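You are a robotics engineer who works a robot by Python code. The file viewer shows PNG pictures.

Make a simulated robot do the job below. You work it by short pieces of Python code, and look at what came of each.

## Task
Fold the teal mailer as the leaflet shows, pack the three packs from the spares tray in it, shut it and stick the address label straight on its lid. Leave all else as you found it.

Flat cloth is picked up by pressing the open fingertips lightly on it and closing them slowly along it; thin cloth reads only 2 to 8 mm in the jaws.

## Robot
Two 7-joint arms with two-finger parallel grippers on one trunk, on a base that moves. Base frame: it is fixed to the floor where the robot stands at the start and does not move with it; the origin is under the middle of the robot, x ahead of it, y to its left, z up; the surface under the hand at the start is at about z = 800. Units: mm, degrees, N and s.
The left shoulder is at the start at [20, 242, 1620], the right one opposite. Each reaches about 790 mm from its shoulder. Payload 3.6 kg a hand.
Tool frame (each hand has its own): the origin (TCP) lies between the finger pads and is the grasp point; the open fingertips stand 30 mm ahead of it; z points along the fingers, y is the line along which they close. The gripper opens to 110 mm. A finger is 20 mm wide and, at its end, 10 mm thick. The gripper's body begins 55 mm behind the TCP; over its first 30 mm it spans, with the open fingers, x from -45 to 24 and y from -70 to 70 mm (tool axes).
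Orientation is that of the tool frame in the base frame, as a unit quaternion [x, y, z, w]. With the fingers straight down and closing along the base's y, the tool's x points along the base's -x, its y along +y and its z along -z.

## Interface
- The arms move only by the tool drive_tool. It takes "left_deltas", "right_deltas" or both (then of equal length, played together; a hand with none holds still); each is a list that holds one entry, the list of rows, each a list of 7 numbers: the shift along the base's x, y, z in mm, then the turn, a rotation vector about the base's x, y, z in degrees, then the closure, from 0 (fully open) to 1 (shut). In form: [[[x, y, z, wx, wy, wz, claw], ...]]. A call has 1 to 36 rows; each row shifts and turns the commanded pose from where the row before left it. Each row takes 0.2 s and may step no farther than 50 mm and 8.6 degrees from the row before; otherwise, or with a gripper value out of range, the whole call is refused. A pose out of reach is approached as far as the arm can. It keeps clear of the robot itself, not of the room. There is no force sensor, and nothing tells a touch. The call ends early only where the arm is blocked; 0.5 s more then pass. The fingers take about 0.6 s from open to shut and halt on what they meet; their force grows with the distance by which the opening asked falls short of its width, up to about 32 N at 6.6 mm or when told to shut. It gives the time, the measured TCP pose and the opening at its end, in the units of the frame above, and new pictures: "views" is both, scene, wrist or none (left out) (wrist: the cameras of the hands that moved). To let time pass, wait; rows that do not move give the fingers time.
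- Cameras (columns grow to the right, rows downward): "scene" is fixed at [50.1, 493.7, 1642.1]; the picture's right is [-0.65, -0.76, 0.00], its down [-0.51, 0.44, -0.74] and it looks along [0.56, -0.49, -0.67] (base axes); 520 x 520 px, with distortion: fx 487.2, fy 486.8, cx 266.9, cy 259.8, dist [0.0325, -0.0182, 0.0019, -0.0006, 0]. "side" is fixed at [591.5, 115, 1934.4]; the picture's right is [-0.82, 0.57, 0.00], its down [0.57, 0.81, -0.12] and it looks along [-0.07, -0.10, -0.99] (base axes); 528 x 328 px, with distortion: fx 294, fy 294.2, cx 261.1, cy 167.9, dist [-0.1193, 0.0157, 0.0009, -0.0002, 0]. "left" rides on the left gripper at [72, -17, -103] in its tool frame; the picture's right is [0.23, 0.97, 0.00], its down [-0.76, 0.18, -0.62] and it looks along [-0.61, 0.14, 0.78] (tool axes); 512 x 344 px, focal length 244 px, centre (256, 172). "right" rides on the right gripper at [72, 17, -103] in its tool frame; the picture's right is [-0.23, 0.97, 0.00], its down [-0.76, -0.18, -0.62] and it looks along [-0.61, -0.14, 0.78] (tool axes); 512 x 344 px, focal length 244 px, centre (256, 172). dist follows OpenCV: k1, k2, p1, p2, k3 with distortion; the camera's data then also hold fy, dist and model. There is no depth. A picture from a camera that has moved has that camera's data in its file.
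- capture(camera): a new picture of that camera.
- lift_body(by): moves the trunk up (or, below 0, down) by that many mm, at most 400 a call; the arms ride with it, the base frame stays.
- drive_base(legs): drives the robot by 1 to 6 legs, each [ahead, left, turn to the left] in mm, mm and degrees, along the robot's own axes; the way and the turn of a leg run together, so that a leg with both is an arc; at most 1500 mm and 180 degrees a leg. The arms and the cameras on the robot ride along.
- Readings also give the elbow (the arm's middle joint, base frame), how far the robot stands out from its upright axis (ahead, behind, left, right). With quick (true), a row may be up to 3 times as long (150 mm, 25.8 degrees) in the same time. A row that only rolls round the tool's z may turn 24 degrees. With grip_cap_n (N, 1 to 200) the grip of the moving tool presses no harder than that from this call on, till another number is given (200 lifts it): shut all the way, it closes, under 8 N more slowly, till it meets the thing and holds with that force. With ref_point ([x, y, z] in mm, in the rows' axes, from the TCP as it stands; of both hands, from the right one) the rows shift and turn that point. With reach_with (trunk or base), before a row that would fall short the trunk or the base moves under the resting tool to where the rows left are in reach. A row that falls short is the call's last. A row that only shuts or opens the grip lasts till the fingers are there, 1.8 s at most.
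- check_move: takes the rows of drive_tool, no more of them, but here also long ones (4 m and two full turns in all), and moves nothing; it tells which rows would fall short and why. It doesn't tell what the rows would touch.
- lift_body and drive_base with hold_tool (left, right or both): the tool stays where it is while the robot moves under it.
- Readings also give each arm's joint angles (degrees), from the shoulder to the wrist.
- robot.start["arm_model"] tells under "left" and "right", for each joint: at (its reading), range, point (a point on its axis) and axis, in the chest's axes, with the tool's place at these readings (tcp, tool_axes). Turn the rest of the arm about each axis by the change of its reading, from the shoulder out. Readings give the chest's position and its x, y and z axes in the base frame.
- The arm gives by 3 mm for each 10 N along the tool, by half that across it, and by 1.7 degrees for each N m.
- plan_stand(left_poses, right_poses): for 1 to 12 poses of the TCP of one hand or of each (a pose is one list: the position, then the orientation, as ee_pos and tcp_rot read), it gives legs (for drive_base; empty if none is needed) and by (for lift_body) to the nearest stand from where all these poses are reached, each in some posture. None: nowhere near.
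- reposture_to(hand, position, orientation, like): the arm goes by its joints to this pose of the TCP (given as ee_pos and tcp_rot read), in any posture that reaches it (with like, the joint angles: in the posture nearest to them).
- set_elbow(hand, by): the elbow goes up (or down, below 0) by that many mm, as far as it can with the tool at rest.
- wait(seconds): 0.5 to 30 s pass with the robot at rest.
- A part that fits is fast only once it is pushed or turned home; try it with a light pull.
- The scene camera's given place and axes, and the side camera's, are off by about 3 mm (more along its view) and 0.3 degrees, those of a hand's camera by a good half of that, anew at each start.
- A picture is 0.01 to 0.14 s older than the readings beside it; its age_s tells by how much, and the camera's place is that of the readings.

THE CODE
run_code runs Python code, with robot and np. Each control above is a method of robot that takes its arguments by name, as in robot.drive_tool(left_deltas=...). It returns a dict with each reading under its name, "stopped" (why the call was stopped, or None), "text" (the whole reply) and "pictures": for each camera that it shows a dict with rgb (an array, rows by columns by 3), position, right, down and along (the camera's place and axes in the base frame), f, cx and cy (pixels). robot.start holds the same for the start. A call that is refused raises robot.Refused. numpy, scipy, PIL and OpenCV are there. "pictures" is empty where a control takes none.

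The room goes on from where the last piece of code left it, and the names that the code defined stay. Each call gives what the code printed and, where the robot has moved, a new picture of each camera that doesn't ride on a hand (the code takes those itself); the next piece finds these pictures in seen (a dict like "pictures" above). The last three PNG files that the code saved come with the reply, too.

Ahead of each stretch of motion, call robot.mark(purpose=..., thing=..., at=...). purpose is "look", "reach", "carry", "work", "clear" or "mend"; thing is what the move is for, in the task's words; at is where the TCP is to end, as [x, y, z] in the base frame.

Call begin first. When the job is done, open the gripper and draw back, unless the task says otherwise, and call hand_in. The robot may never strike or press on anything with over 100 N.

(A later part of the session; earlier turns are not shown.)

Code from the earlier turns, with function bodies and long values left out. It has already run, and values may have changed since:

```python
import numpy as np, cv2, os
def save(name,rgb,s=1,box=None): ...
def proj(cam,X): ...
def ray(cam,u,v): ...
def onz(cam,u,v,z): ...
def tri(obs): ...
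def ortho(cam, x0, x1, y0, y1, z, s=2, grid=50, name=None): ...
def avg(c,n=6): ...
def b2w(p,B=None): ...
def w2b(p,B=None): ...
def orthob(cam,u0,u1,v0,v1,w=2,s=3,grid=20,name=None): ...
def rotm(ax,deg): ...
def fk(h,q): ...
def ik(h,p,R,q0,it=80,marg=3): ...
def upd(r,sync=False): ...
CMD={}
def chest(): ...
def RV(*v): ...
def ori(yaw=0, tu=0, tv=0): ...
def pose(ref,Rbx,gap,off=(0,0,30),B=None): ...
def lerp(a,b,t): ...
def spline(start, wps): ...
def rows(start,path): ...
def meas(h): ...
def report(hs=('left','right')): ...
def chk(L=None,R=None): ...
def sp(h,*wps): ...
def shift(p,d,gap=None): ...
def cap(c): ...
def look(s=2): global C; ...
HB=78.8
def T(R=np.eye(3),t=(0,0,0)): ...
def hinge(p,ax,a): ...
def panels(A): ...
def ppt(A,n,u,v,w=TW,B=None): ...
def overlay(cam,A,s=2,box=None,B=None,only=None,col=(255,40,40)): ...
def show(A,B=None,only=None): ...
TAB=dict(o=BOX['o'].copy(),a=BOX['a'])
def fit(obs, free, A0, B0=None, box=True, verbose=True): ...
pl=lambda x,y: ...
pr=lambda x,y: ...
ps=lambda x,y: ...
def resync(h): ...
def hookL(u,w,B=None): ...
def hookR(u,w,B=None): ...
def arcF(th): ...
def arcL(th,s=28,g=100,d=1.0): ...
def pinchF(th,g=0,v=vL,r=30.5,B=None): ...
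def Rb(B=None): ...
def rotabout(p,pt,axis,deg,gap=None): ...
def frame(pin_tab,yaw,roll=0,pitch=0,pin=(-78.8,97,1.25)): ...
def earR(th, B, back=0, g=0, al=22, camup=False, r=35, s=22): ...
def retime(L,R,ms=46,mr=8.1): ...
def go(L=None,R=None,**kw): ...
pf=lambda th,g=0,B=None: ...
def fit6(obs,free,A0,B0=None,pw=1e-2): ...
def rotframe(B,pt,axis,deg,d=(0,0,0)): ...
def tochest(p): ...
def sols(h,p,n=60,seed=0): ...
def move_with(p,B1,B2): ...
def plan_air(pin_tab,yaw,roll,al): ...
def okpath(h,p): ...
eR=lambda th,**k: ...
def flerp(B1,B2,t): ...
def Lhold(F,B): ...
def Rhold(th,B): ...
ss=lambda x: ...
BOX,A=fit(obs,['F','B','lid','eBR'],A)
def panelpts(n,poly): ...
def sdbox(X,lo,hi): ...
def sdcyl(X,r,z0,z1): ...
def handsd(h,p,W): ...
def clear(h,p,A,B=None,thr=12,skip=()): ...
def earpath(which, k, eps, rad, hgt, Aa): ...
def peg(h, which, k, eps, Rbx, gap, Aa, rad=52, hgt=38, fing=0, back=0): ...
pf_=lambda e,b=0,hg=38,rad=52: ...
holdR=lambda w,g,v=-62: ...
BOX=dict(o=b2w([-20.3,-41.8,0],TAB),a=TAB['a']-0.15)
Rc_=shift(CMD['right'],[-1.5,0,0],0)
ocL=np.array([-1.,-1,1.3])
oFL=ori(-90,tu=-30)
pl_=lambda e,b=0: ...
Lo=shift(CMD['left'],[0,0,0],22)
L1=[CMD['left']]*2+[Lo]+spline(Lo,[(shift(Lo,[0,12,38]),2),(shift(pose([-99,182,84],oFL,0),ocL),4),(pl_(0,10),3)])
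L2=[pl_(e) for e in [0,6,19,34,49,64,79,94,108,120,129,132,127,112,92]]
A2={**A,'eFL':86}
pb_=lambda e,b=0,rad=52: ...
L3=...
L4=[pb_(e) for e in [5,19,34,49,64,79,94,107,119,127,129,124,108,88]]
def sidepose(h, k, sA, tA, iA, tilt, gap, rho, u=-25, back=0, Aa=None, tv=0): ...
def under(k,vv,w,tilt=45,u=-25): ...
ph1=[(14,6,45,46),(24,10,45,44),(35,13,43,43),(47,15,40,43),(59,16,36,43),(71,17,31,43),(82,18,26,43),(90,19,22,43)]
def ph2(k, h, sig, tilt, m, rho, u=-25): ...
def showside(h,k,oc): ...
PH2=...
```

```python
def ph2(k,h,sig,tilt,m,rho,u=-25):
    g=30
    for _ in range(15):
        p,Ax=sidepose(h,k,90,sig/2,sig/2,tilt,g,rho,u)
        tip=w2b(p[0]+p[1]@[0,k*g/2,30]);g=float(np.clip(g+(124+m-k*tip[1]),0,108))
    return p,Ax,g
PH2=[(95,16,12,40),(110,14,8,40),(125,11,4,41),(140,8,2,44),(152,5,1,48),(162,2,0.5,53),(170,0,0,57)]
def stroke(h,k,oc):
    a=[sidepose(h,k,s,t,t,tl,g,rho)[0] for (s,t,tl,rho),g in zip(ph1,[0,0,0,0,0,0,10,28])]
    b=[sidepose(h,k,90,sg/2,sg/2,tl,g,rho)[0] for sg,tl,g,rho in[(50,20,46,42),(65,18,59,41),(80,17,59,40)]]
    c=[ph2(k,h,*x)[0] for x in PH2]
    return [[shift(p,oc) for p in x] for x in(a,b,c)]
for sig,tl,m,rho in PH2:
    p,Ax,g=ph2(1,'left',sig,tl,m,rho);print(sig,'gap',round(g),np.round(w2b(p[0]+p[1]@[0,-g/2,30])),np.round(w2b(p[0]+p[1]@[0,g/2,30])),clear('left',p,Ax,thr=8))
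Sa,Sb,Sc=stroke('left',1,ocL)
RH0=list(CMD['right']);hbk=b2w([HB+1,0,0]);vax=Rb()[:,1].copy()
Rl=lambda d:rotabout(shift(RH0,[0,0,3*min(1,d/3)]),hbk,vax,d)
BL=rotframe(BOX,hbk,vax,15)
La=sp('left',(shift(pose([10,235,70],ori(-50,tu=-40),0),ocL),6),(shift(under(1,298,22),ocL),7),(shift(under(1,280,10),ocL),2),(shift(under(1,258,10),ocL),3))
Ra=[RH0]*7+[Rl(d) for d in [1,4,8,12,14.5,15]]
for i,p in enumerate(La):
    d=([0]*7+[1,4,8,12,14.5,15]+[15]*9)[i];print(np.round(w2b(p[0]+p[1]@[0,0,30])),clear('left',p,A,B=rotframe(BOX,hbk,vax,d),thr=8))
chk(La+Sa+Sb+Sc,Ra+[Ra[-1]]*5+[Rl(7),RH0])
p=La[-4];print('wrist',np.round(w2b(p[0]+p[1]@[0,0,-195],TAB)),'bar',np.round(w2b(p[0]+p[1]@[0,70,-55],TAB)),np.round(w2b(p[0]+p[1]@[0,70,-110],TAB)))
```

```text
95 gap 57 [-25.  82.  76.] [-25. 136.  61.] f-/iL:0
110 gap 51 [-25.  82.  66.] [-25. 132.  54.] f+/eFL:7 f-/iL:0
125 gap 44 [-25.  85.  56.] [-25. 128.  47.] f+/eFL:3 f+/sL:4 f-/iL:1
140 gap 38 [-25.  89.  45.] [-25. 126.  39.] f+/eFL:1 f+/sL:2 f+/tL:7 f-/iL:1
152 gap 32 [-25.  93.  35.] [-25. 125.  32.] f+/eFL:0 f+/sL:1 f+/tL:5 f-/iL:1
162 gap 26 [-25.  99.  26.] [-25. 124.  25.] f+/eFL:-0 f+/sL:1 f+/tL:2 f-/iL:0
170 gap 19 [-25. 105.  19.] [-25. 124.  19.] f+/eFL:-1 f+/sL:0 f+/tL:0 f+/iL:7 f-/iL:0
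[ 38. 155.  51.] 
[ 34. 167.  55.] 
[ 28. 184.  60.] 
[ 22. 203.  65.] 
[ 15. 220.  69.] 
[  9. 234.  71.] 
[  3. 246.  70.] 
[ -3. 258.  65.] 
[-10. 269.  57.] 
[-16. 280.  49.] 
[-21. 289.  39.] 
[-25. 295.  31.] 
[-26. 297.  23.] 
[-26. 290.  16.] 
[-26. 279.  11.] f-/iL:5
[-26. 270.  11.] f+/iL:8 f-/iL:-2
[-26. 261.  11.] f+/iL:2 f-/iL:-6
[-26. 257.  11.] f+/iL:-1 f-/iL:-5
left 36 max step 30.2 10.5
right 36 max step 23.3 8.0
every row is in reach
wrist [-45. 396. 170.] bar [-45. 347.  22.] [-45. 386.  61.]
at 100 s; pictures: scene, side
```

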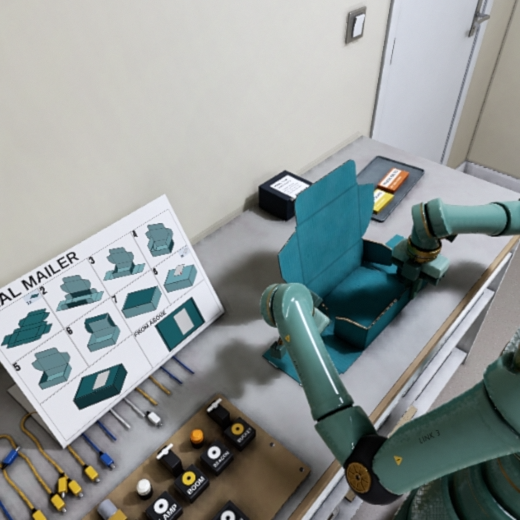

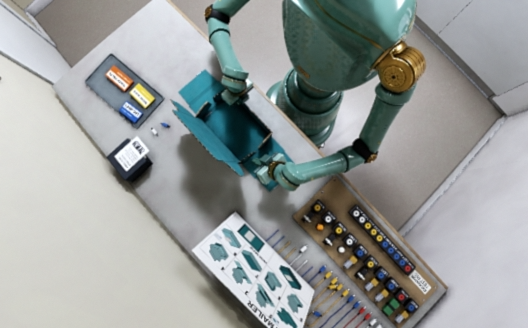

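```python
ph1=[(14,6,38,50),(24,10,38,47),(35,13,38,45),(47,15,37,43),(59,16,34,43),(71,17,30,43),(82,18,26,43),(90,19,22,43)]
Sa,Sb,Sc=stroke('left',1,ocL)
La=sp('left',(shift(pose([10,235,72],ori(-50,tu=-37),0),ocL),6),(shift(under(1,290,26,38,-33),ocL),7),(shift(under(1,280,9,38,-33),ocL),2),(shift(under(1,261,9,38,-33),ocL),3))
ds=[0]*6+[1,4,8,12,16,18,19]
Ra=[Rl(d) for d in ds]
for i,p in enumerate(La):
    d=(ds+[19]*9)[i];s=clear('left',p,A,B=rotframe(BOX,hbk,vax,d),thr=8)
    if s: print(np.round(w2b(p[0]+p[1]@[0,0,30])),s)
robot.mark(purpose='reach',thing='left side wall of the teal mailer',at=[float(x) for x in La[-1][0]])
go(La,Ra)
look();show(A,B=rotframe(BOX,hbk,vax,19))
```

```text
[-32. 287.  35.] f-/iL:6
[-34. 279.  10.] f-/iL:8
[-34. 272.  10.] f-/iL:0
[-34. 264.  10.] f-/iL:-6
[-34. 260.  10.] f+/iL:5 f-/iL:-8
left tip [-32.4 264.7   9.1] err [ 1.6  4.5 -1. ] rot [0.5 0.1 0.1] gap 0.0 / 0.0 q [ 22.  45. -25.  98. 109. -93.  48.] elb [-310.  493.  193.]
right tip [-59.9 -66.1  79.6] err [-1.6 -4.7  1.4] rot [-0.9 -0.1  0.3] gap 2.6 / 0.0 q [  63.   24.  -67.   96.  131. -140.   30.] elb [-143. -305.  253.]
at 105 s; pictures: scene, side, a.png, b.png, c.png
```

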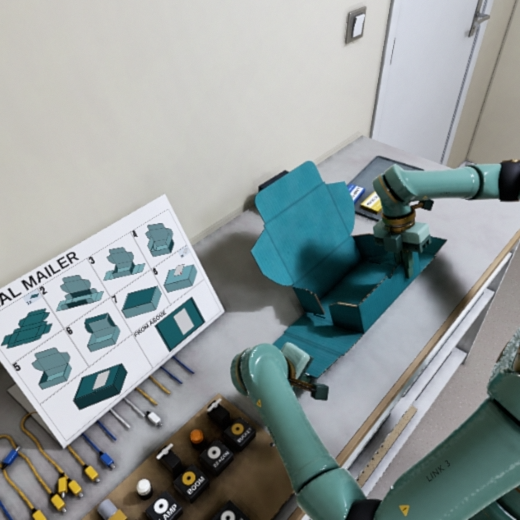

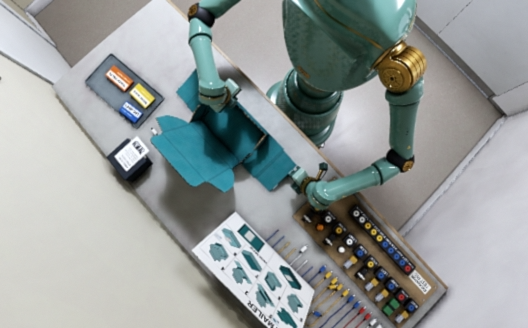

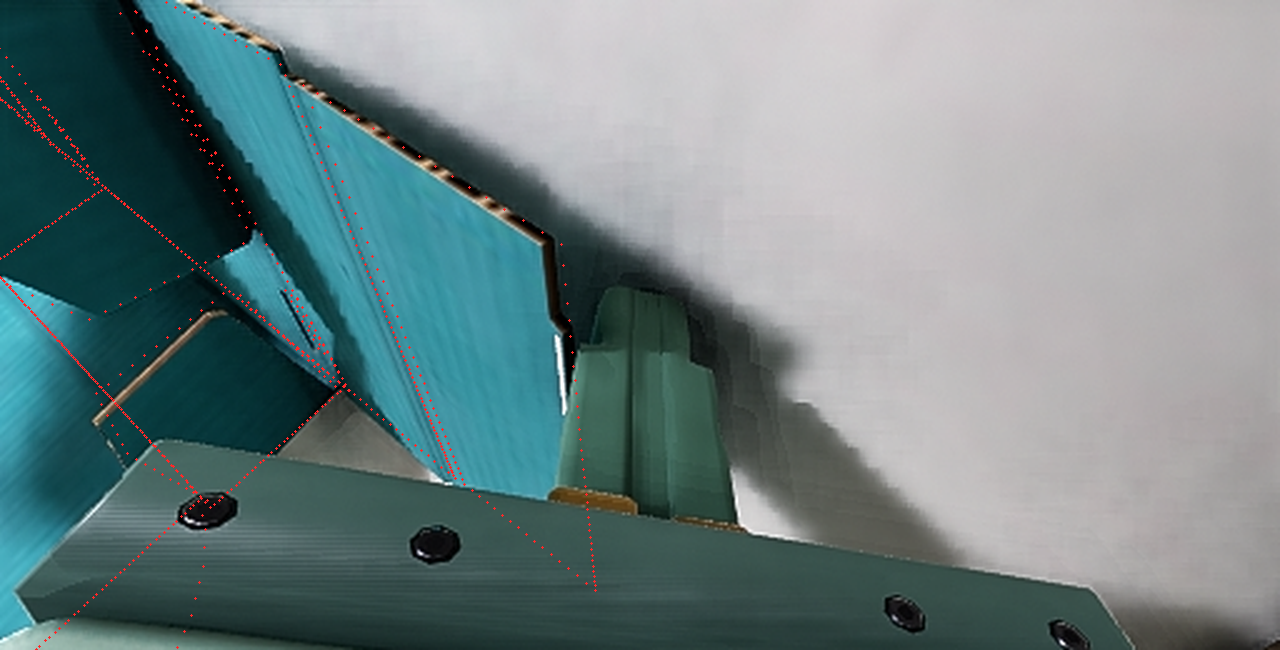

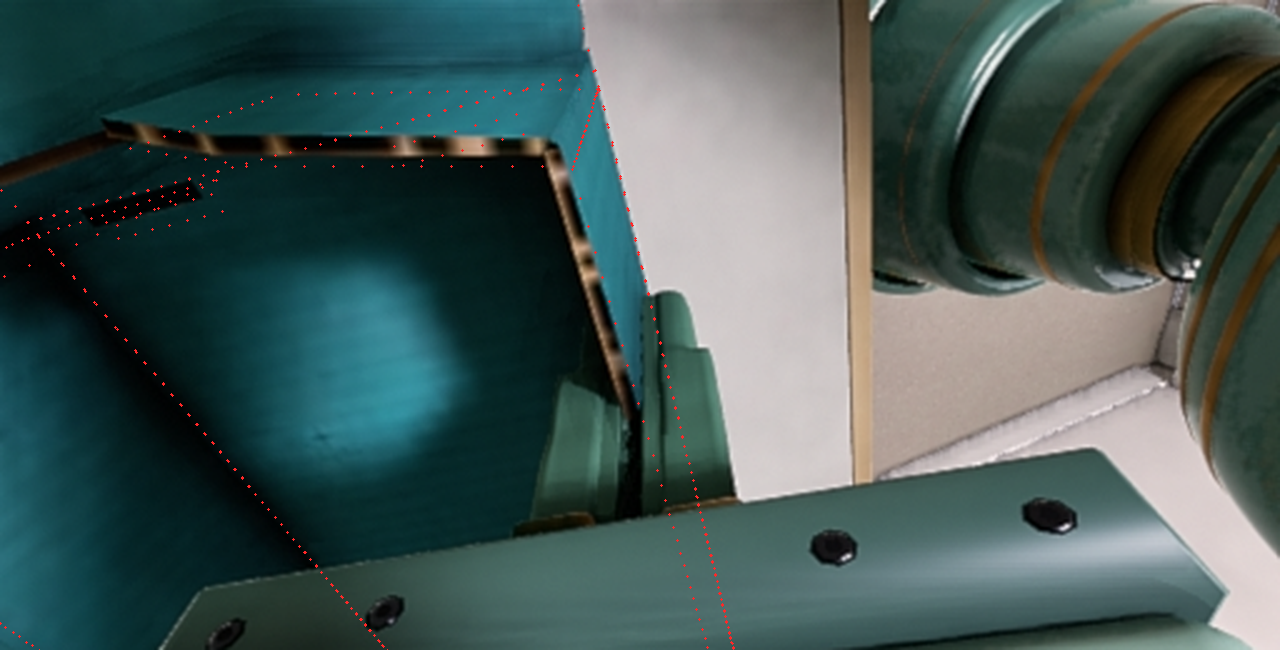

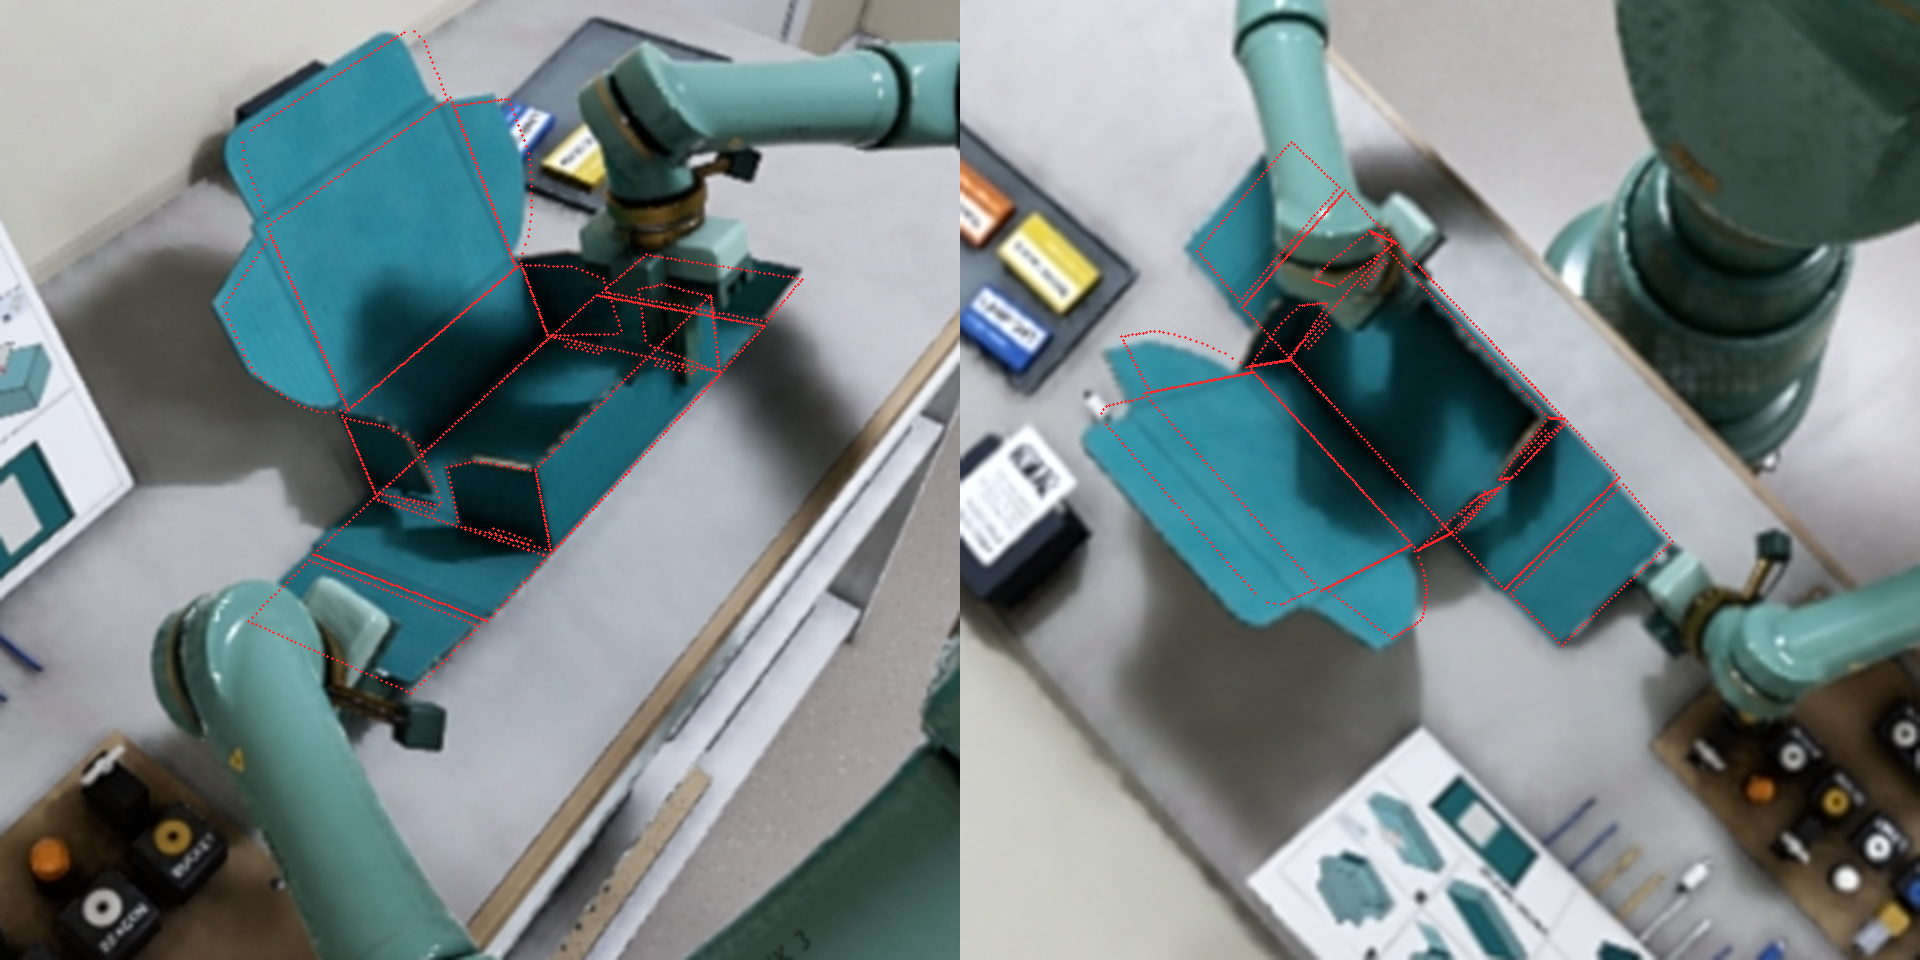

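```python
L=[shift(under(1,v_,w_,38,u_),ocL) for v_,w_,u_ in[(262,11,-33),(261,12,-33),(260,13,-32),(259,15,-31),(258,18,-29),(256,24,-27)]]+Sa[:6]
R=[Rl(d) for d in [17,12,7,3,0.7,0]]
robot.mark(purpose='work',thing='left side wall of the teal mailer',at=[float(x) for x in Sa[-1][0]])
go(L,R)
A.update(sL=71,tL=17,iL=17);look();show(A)
```

```text
left tip [-25.6 142.5 117.2] err [ 0.4  0.5 -0.9] rot [ 0.5 -0.2 -0.1] gap 0.0 / 0.0 q [  46.   37.  -43.  113.  107. -106.   89.] elb [-214.  451.  218.]
right tip [-78.9 -63.3  29. ] err [-2.7 -2.4  3. ] rot [-0.  -0.2 -0.8] gap 2.6 / 0.0 q [  47.   27.  -62.  113.   98. -133.   29.] elb [-202. -322.  191.]
at 108 s; pictures: scene, side, a.png, b.png, c.png
```

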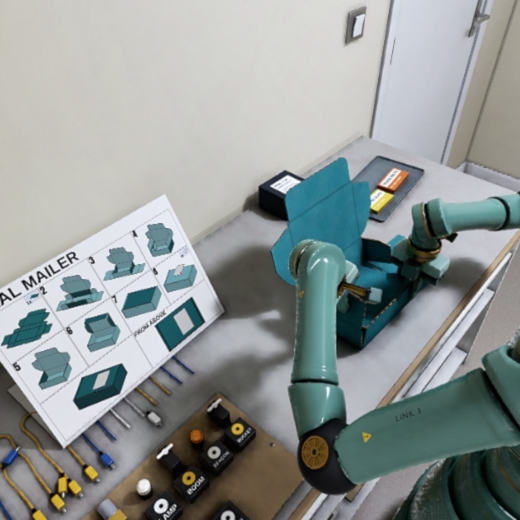

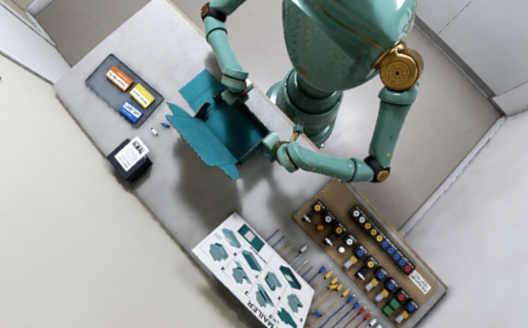

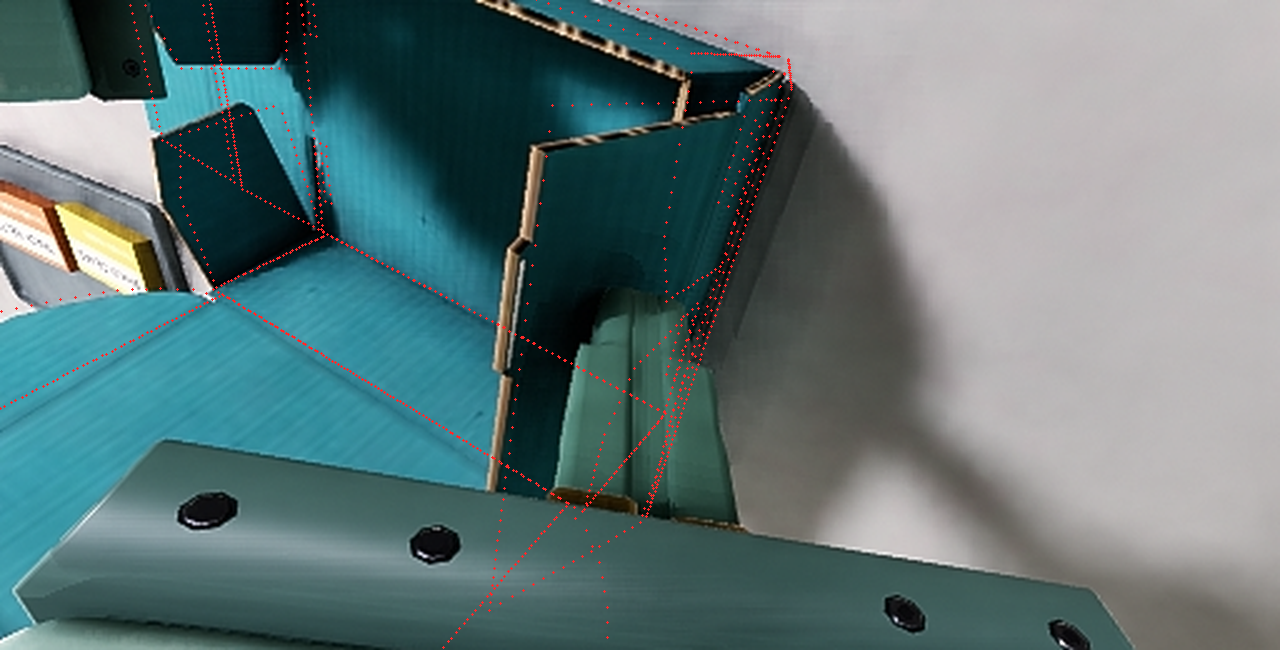

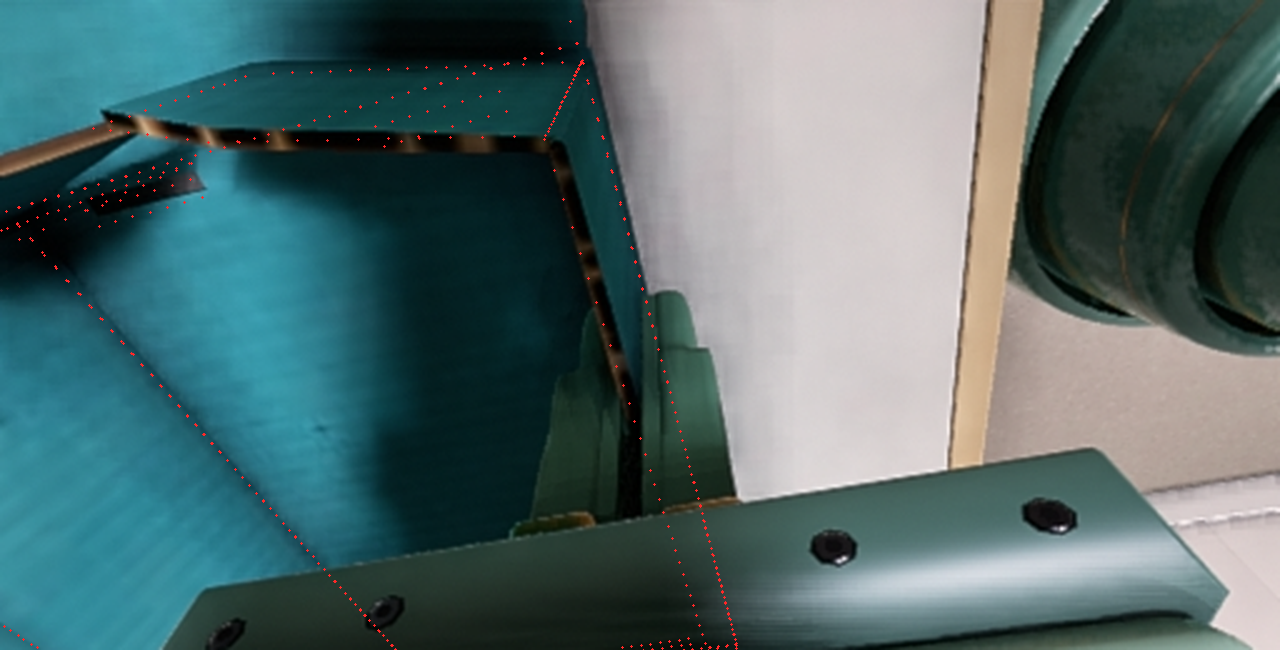

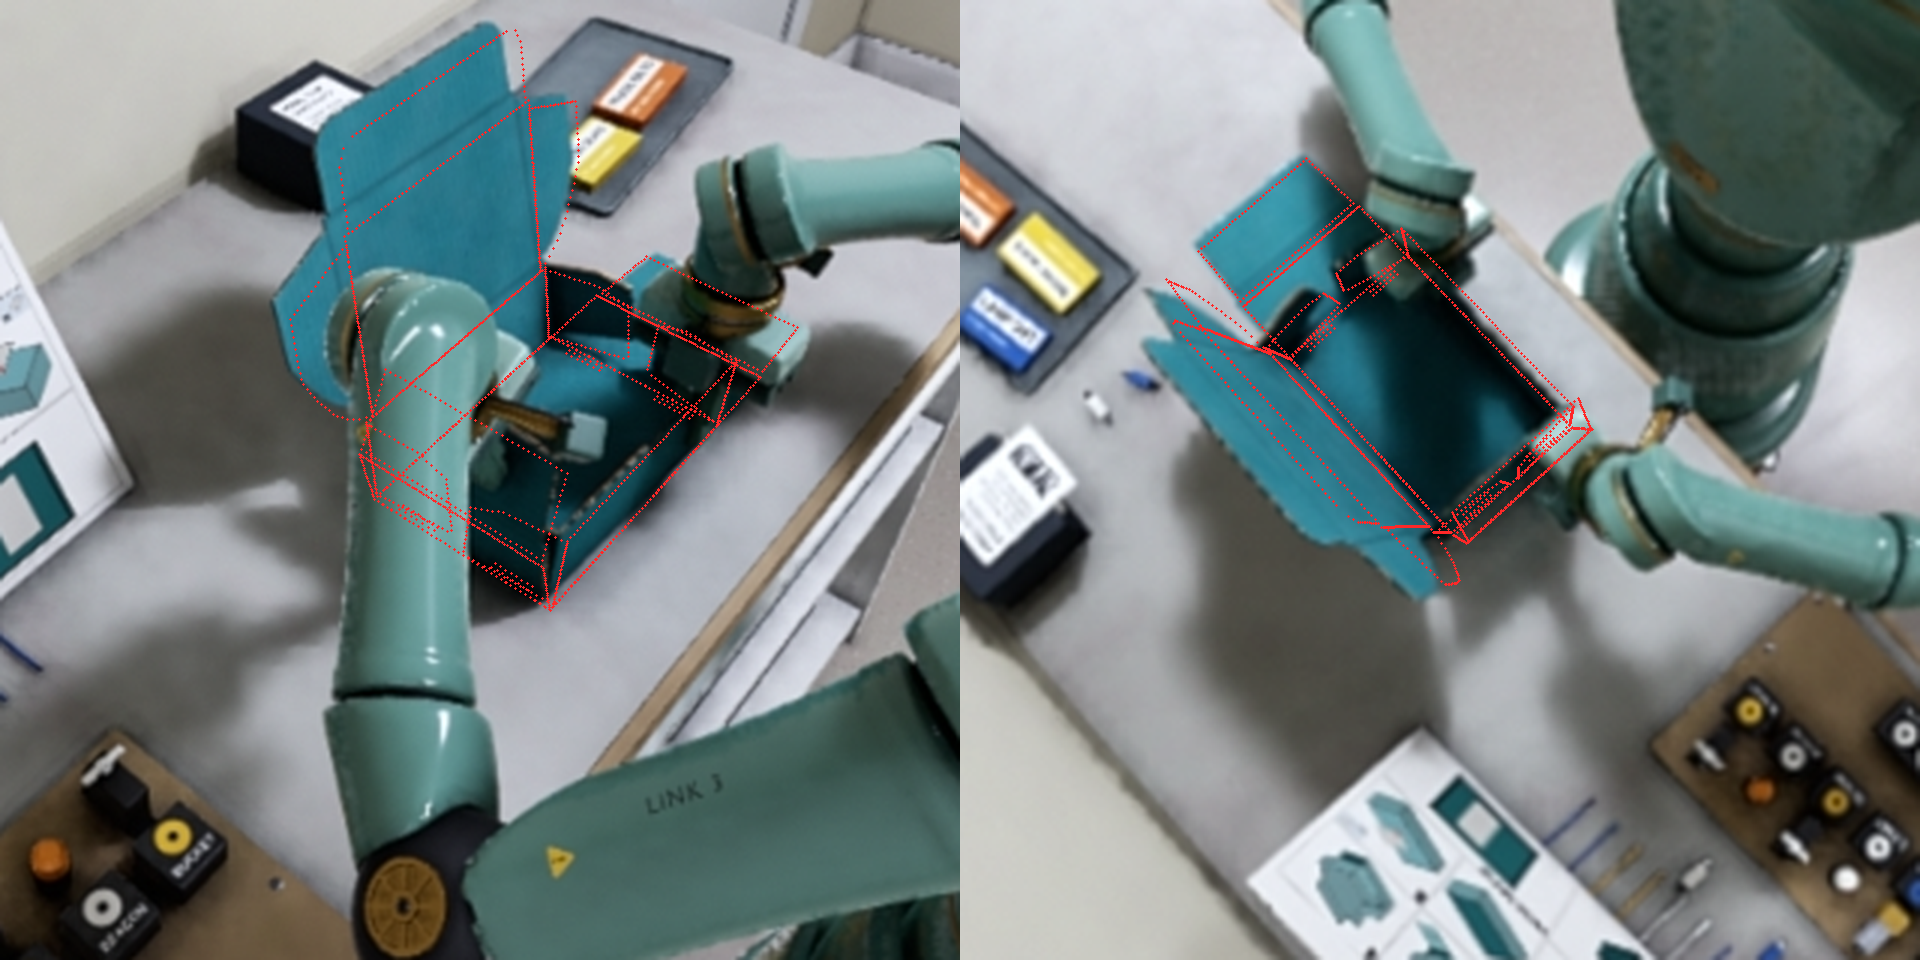

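```python
import inspect
print(A, BOX)
print(len(Sa),len(Sb),len(Sc))
for nm,S in (('a',Sa),('b',Sb),('c',Sc)):
    for p in S:
        tip=p[0]+p[1][:,2]*30 if hasattr(p[1],'shape') else p[0]+p[1].as_matrix()[:,2]*30
        print(nm,np.round(w2b(tip,BOX),1),round(p[2],2))
look(); show(A)
```

```text
{'F': 89.5, 'B': 78.5, 'lid': -1, 'eBR': 87, 'eFR': 78, 'eFL': 86, 'eBL': 86, 'sL': 71, 'tL': 17, 'iL': 17} {'o': array([ 496.94293107, -189.11049513,  800.        ]), 'a': 7.949999999999999}
8 3 7
a [-26.  248.4  37.4] 1.0
a [-26.  233.9  62.1] 1.0
a [-26.  214.9  83.4] 1.0
a [-26.  191.8  99.7] 1.0
a [-26.  167.8 111.8] 1.0
a [-26.  141.7 118.2] 1.0
a [-26.  121.7 116.5] 0.91
a [-26.  112.3 110.3] 0.75
b [-26.  113.7 100.7] 0.58
b [-26.  113.5  89.1] 0.46
b [-26.  110.3  78.8] 0.46
c [-26.  107.8  69.7] 0.48
c [-26.  106.2  61.1] 0.53
c [-26.  105.4  52.8] 0.6
c [-26.  106.3  43.2] 0.66
c [-26.  108.1  34.7] 0.71
c [-26.  110.7  26.5] 0.77
c [-26.  113.5  20.2] 0.83
at 108 s; pictures: a.png, b.png, c.png
```

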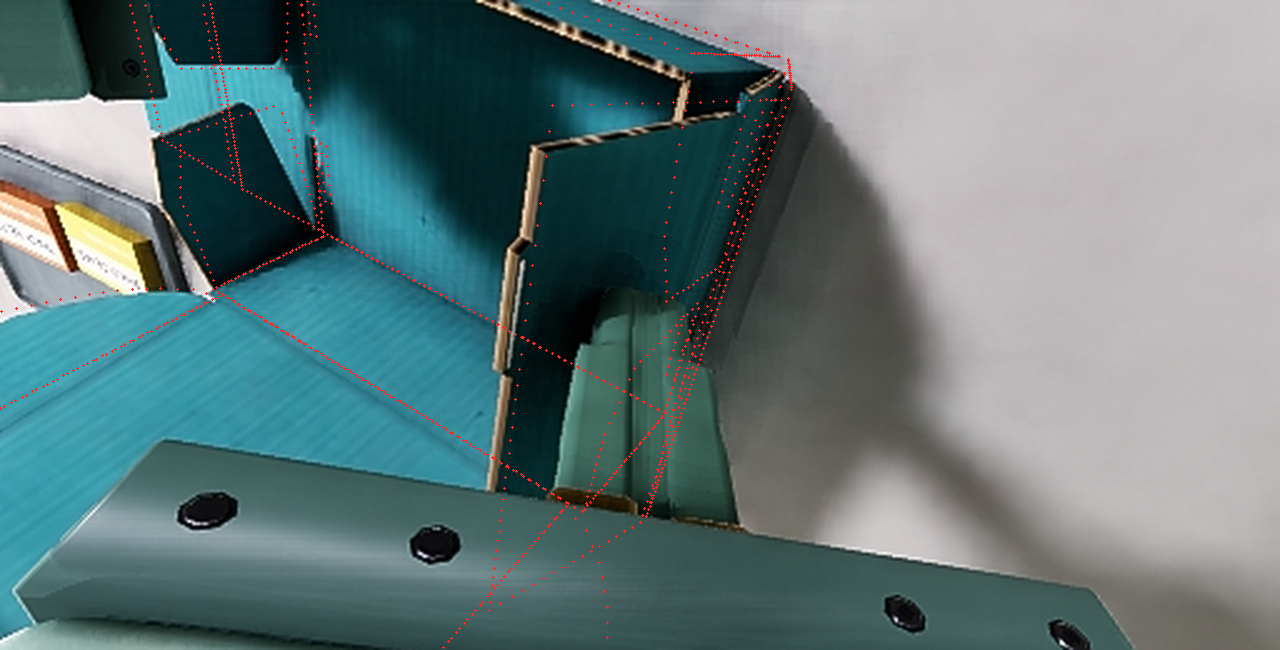

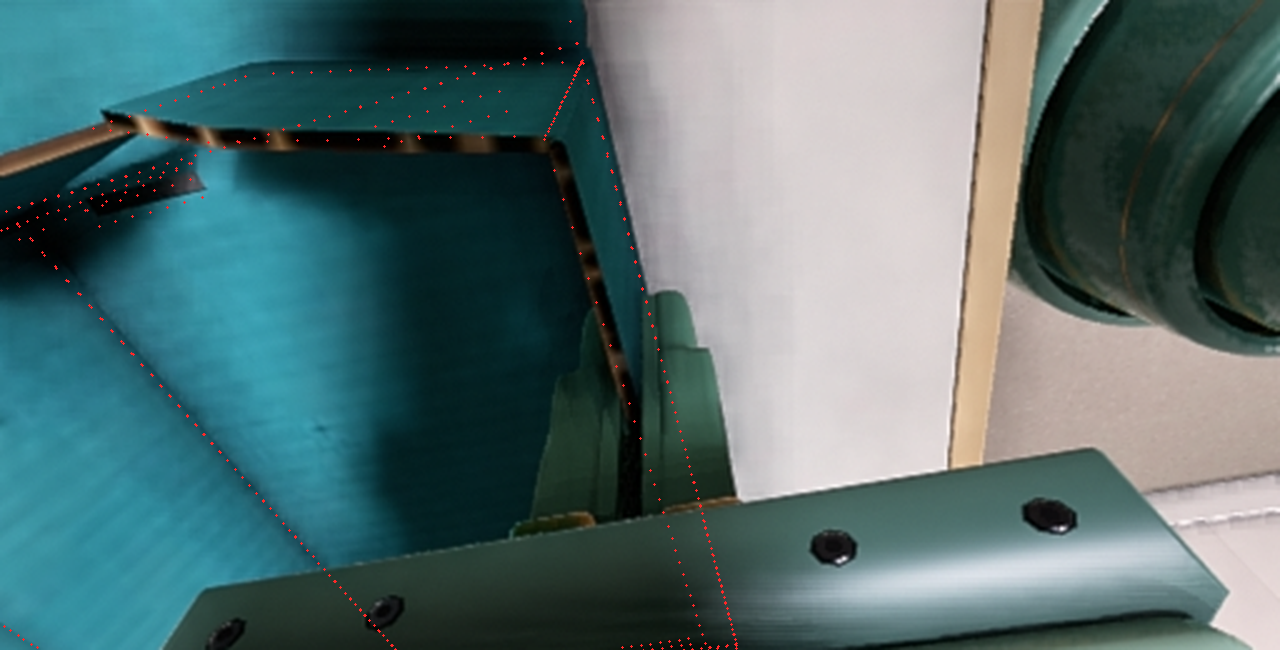

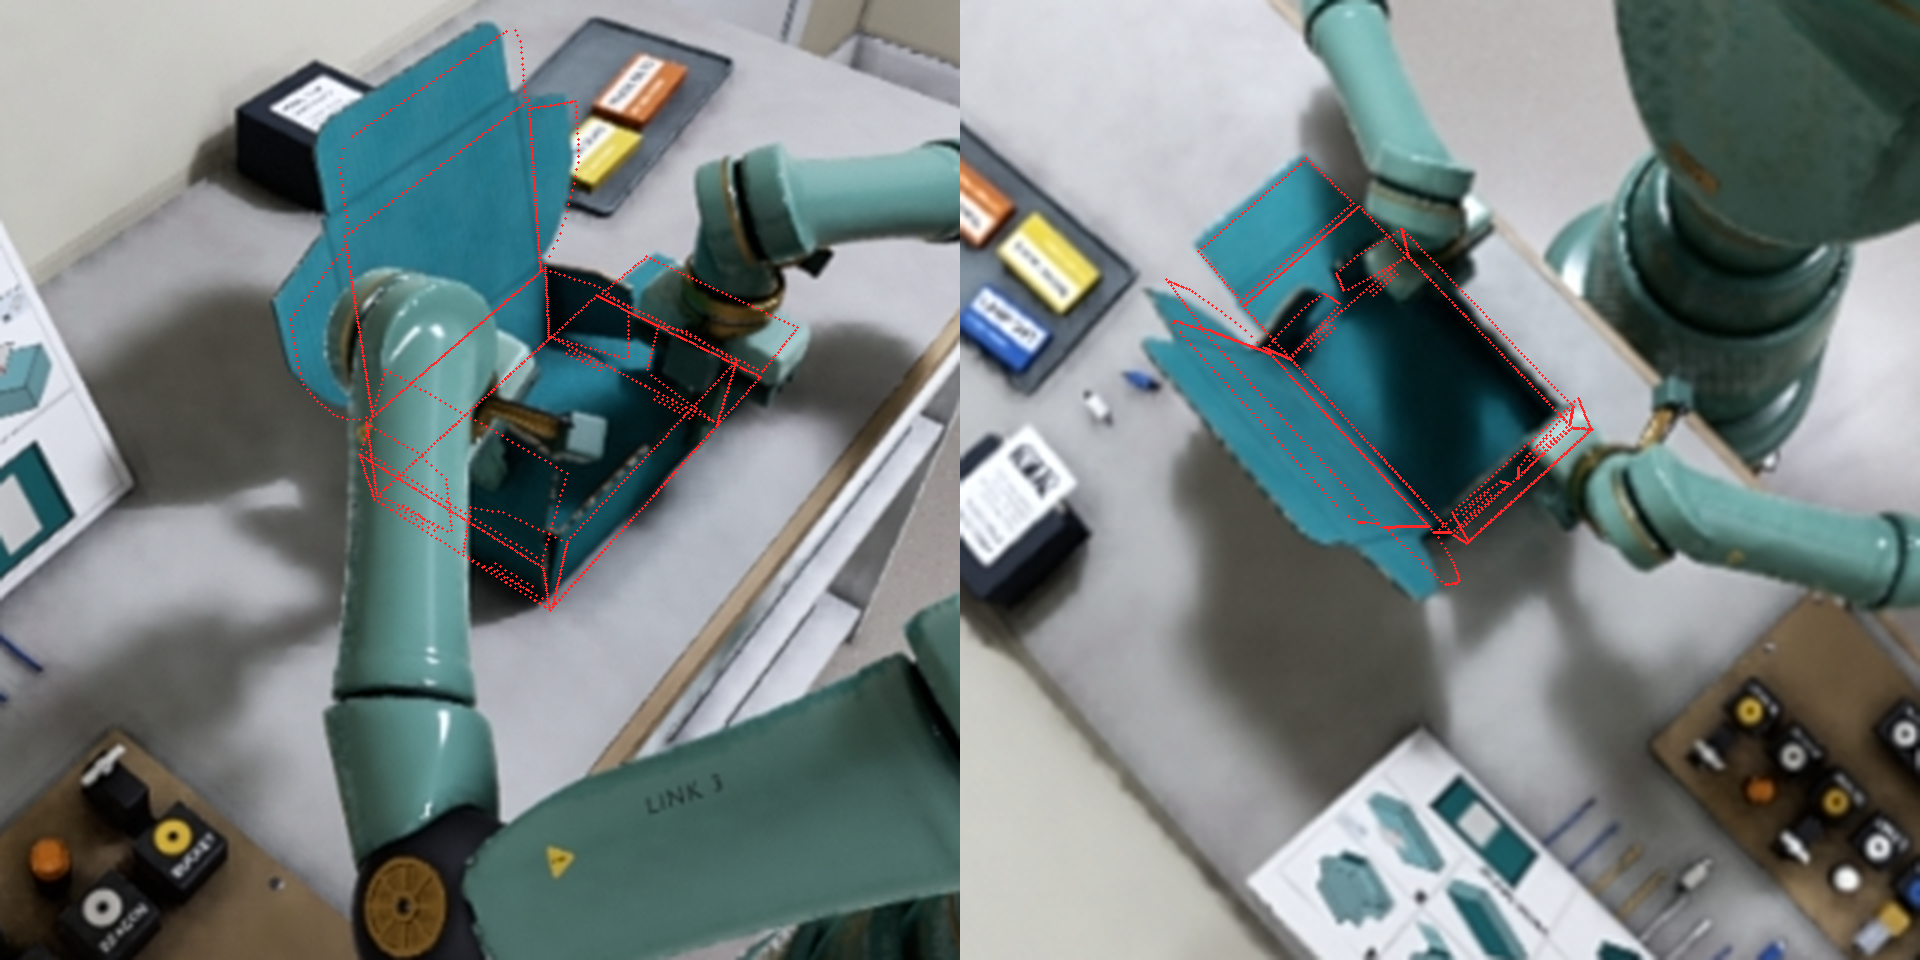

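```python
robot.mark(purpose='work',thing='left side wall of the mailer',at=[float(x) for x in Sb[-1][0]])
go(Sa[6:]+Sb)
A.update(sL=90,tL=40,iL=40)
look(); show(A)
```

```text
left tip [-25.2 108.9  81.4] err [ 0.6 -1.1  2.5] rot [-0.7 -0.4 -0.1] gap 60.4 / 59.0 q [  52.   28.  -55.  108.  100. -113.  100.] elb [-181.  410.  214.]
at 110 s; pictures: scene, side, a.png, b.png, c.png
```

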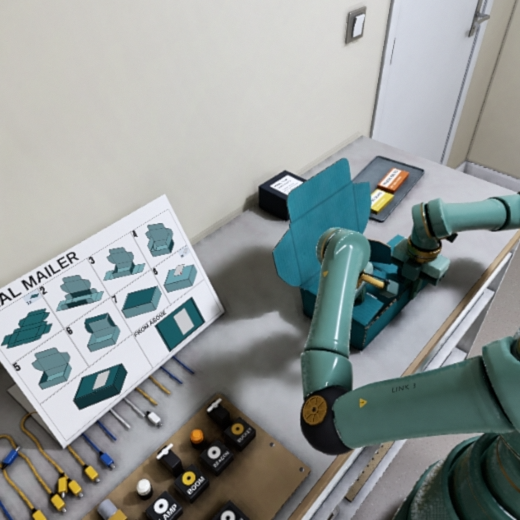

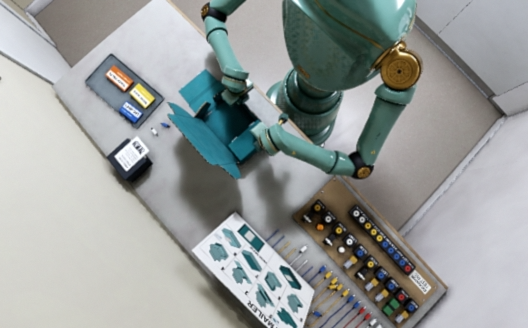

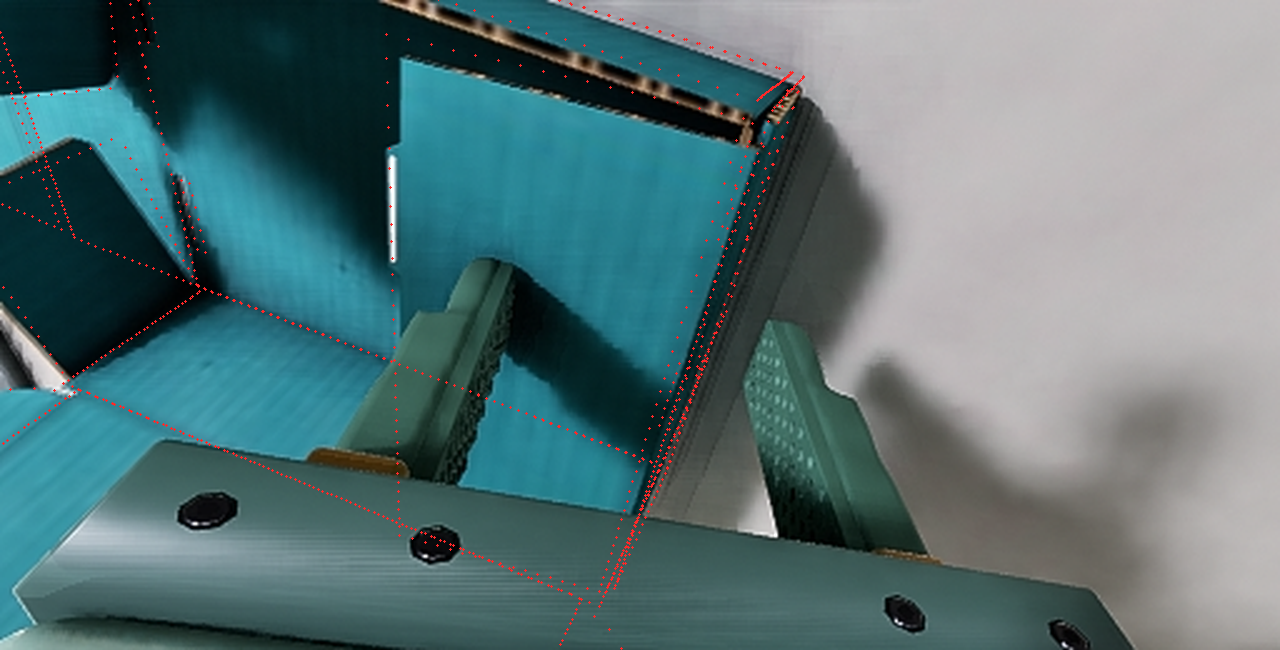

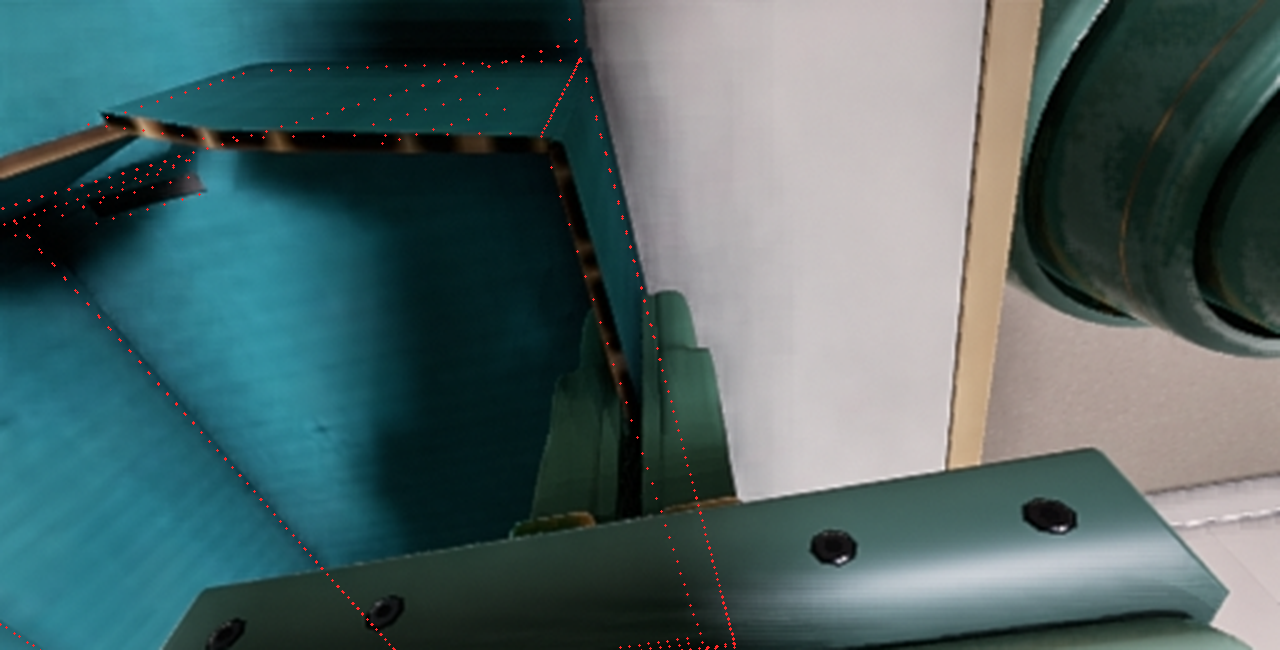

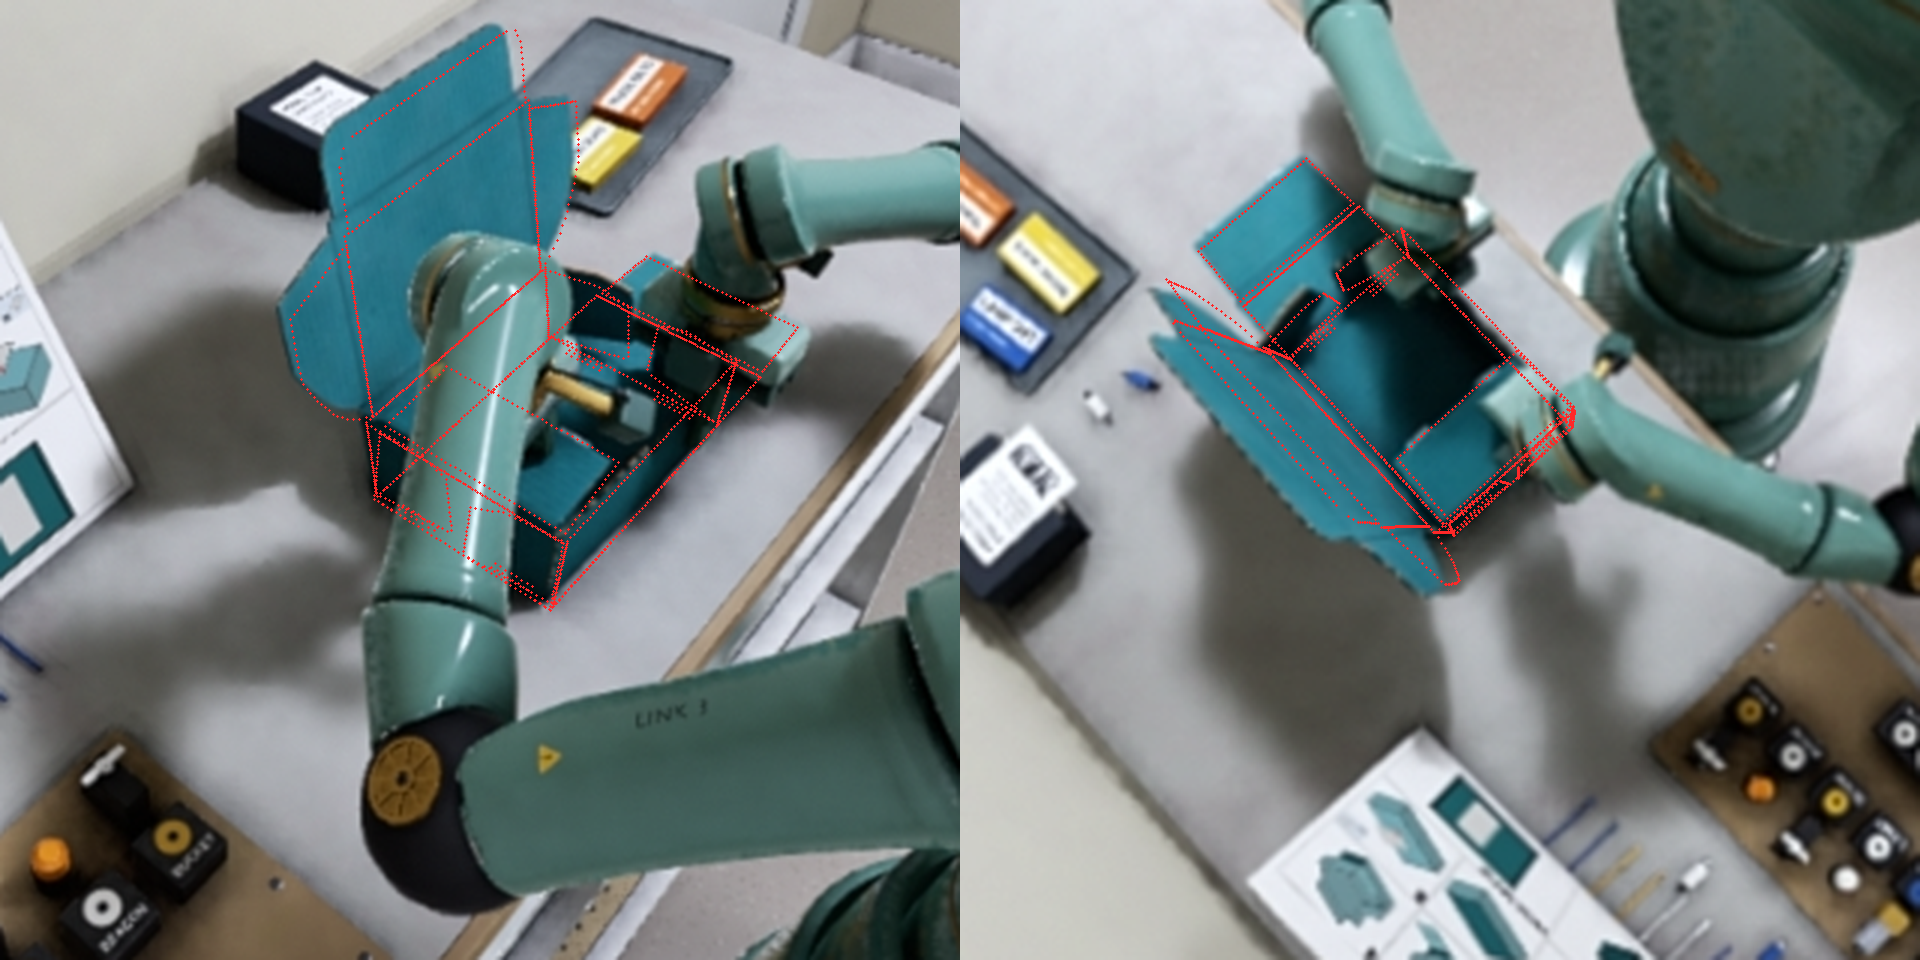

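```python
robot.mark(purpose='work',thing='left inner panel of the mailer',at=[float(x) for x in Sc[-1][0]])
print(PH2)
go(Sc[:5])
A.update(sL=90,tL=PH2[4][0]/2,iL=PH2[4][0]/2)
look(); show(A)
```

```text
[(95, 16, 12, 40), (110, 14, 8, 40), (125, 11, 4, 41), (140, 8, 2, 44), (152, 5, 1, 48), (162, 2, 0.5, 53), (170, 0, 0, 57)]
STOP stopped in row 5 (left hand): the arm was blocked; the commanded pose is now the measured one []
left tip [-22.  105.1  75.8] err [ 3.9  1.6 40.3] rot [-9.  -0.2 -0.2] gap 42.0 / 31.8 q [  55.   26.  -58.  106.  100. -116.  103.] elb [-170.  398.  221.]
right tip [-75.8 -65.1  28. ] err [-0.1 -4.1  2. ] rot [-0.2 -1.1 -0.9] gap 2.6 / 0.0 q [  47.   27.  -62.  114.   96. -133.   29.] elb [-204. -322.  192.]
resynced
at 111 s; pictures: scene, side, a.png, b.png, c.png
```

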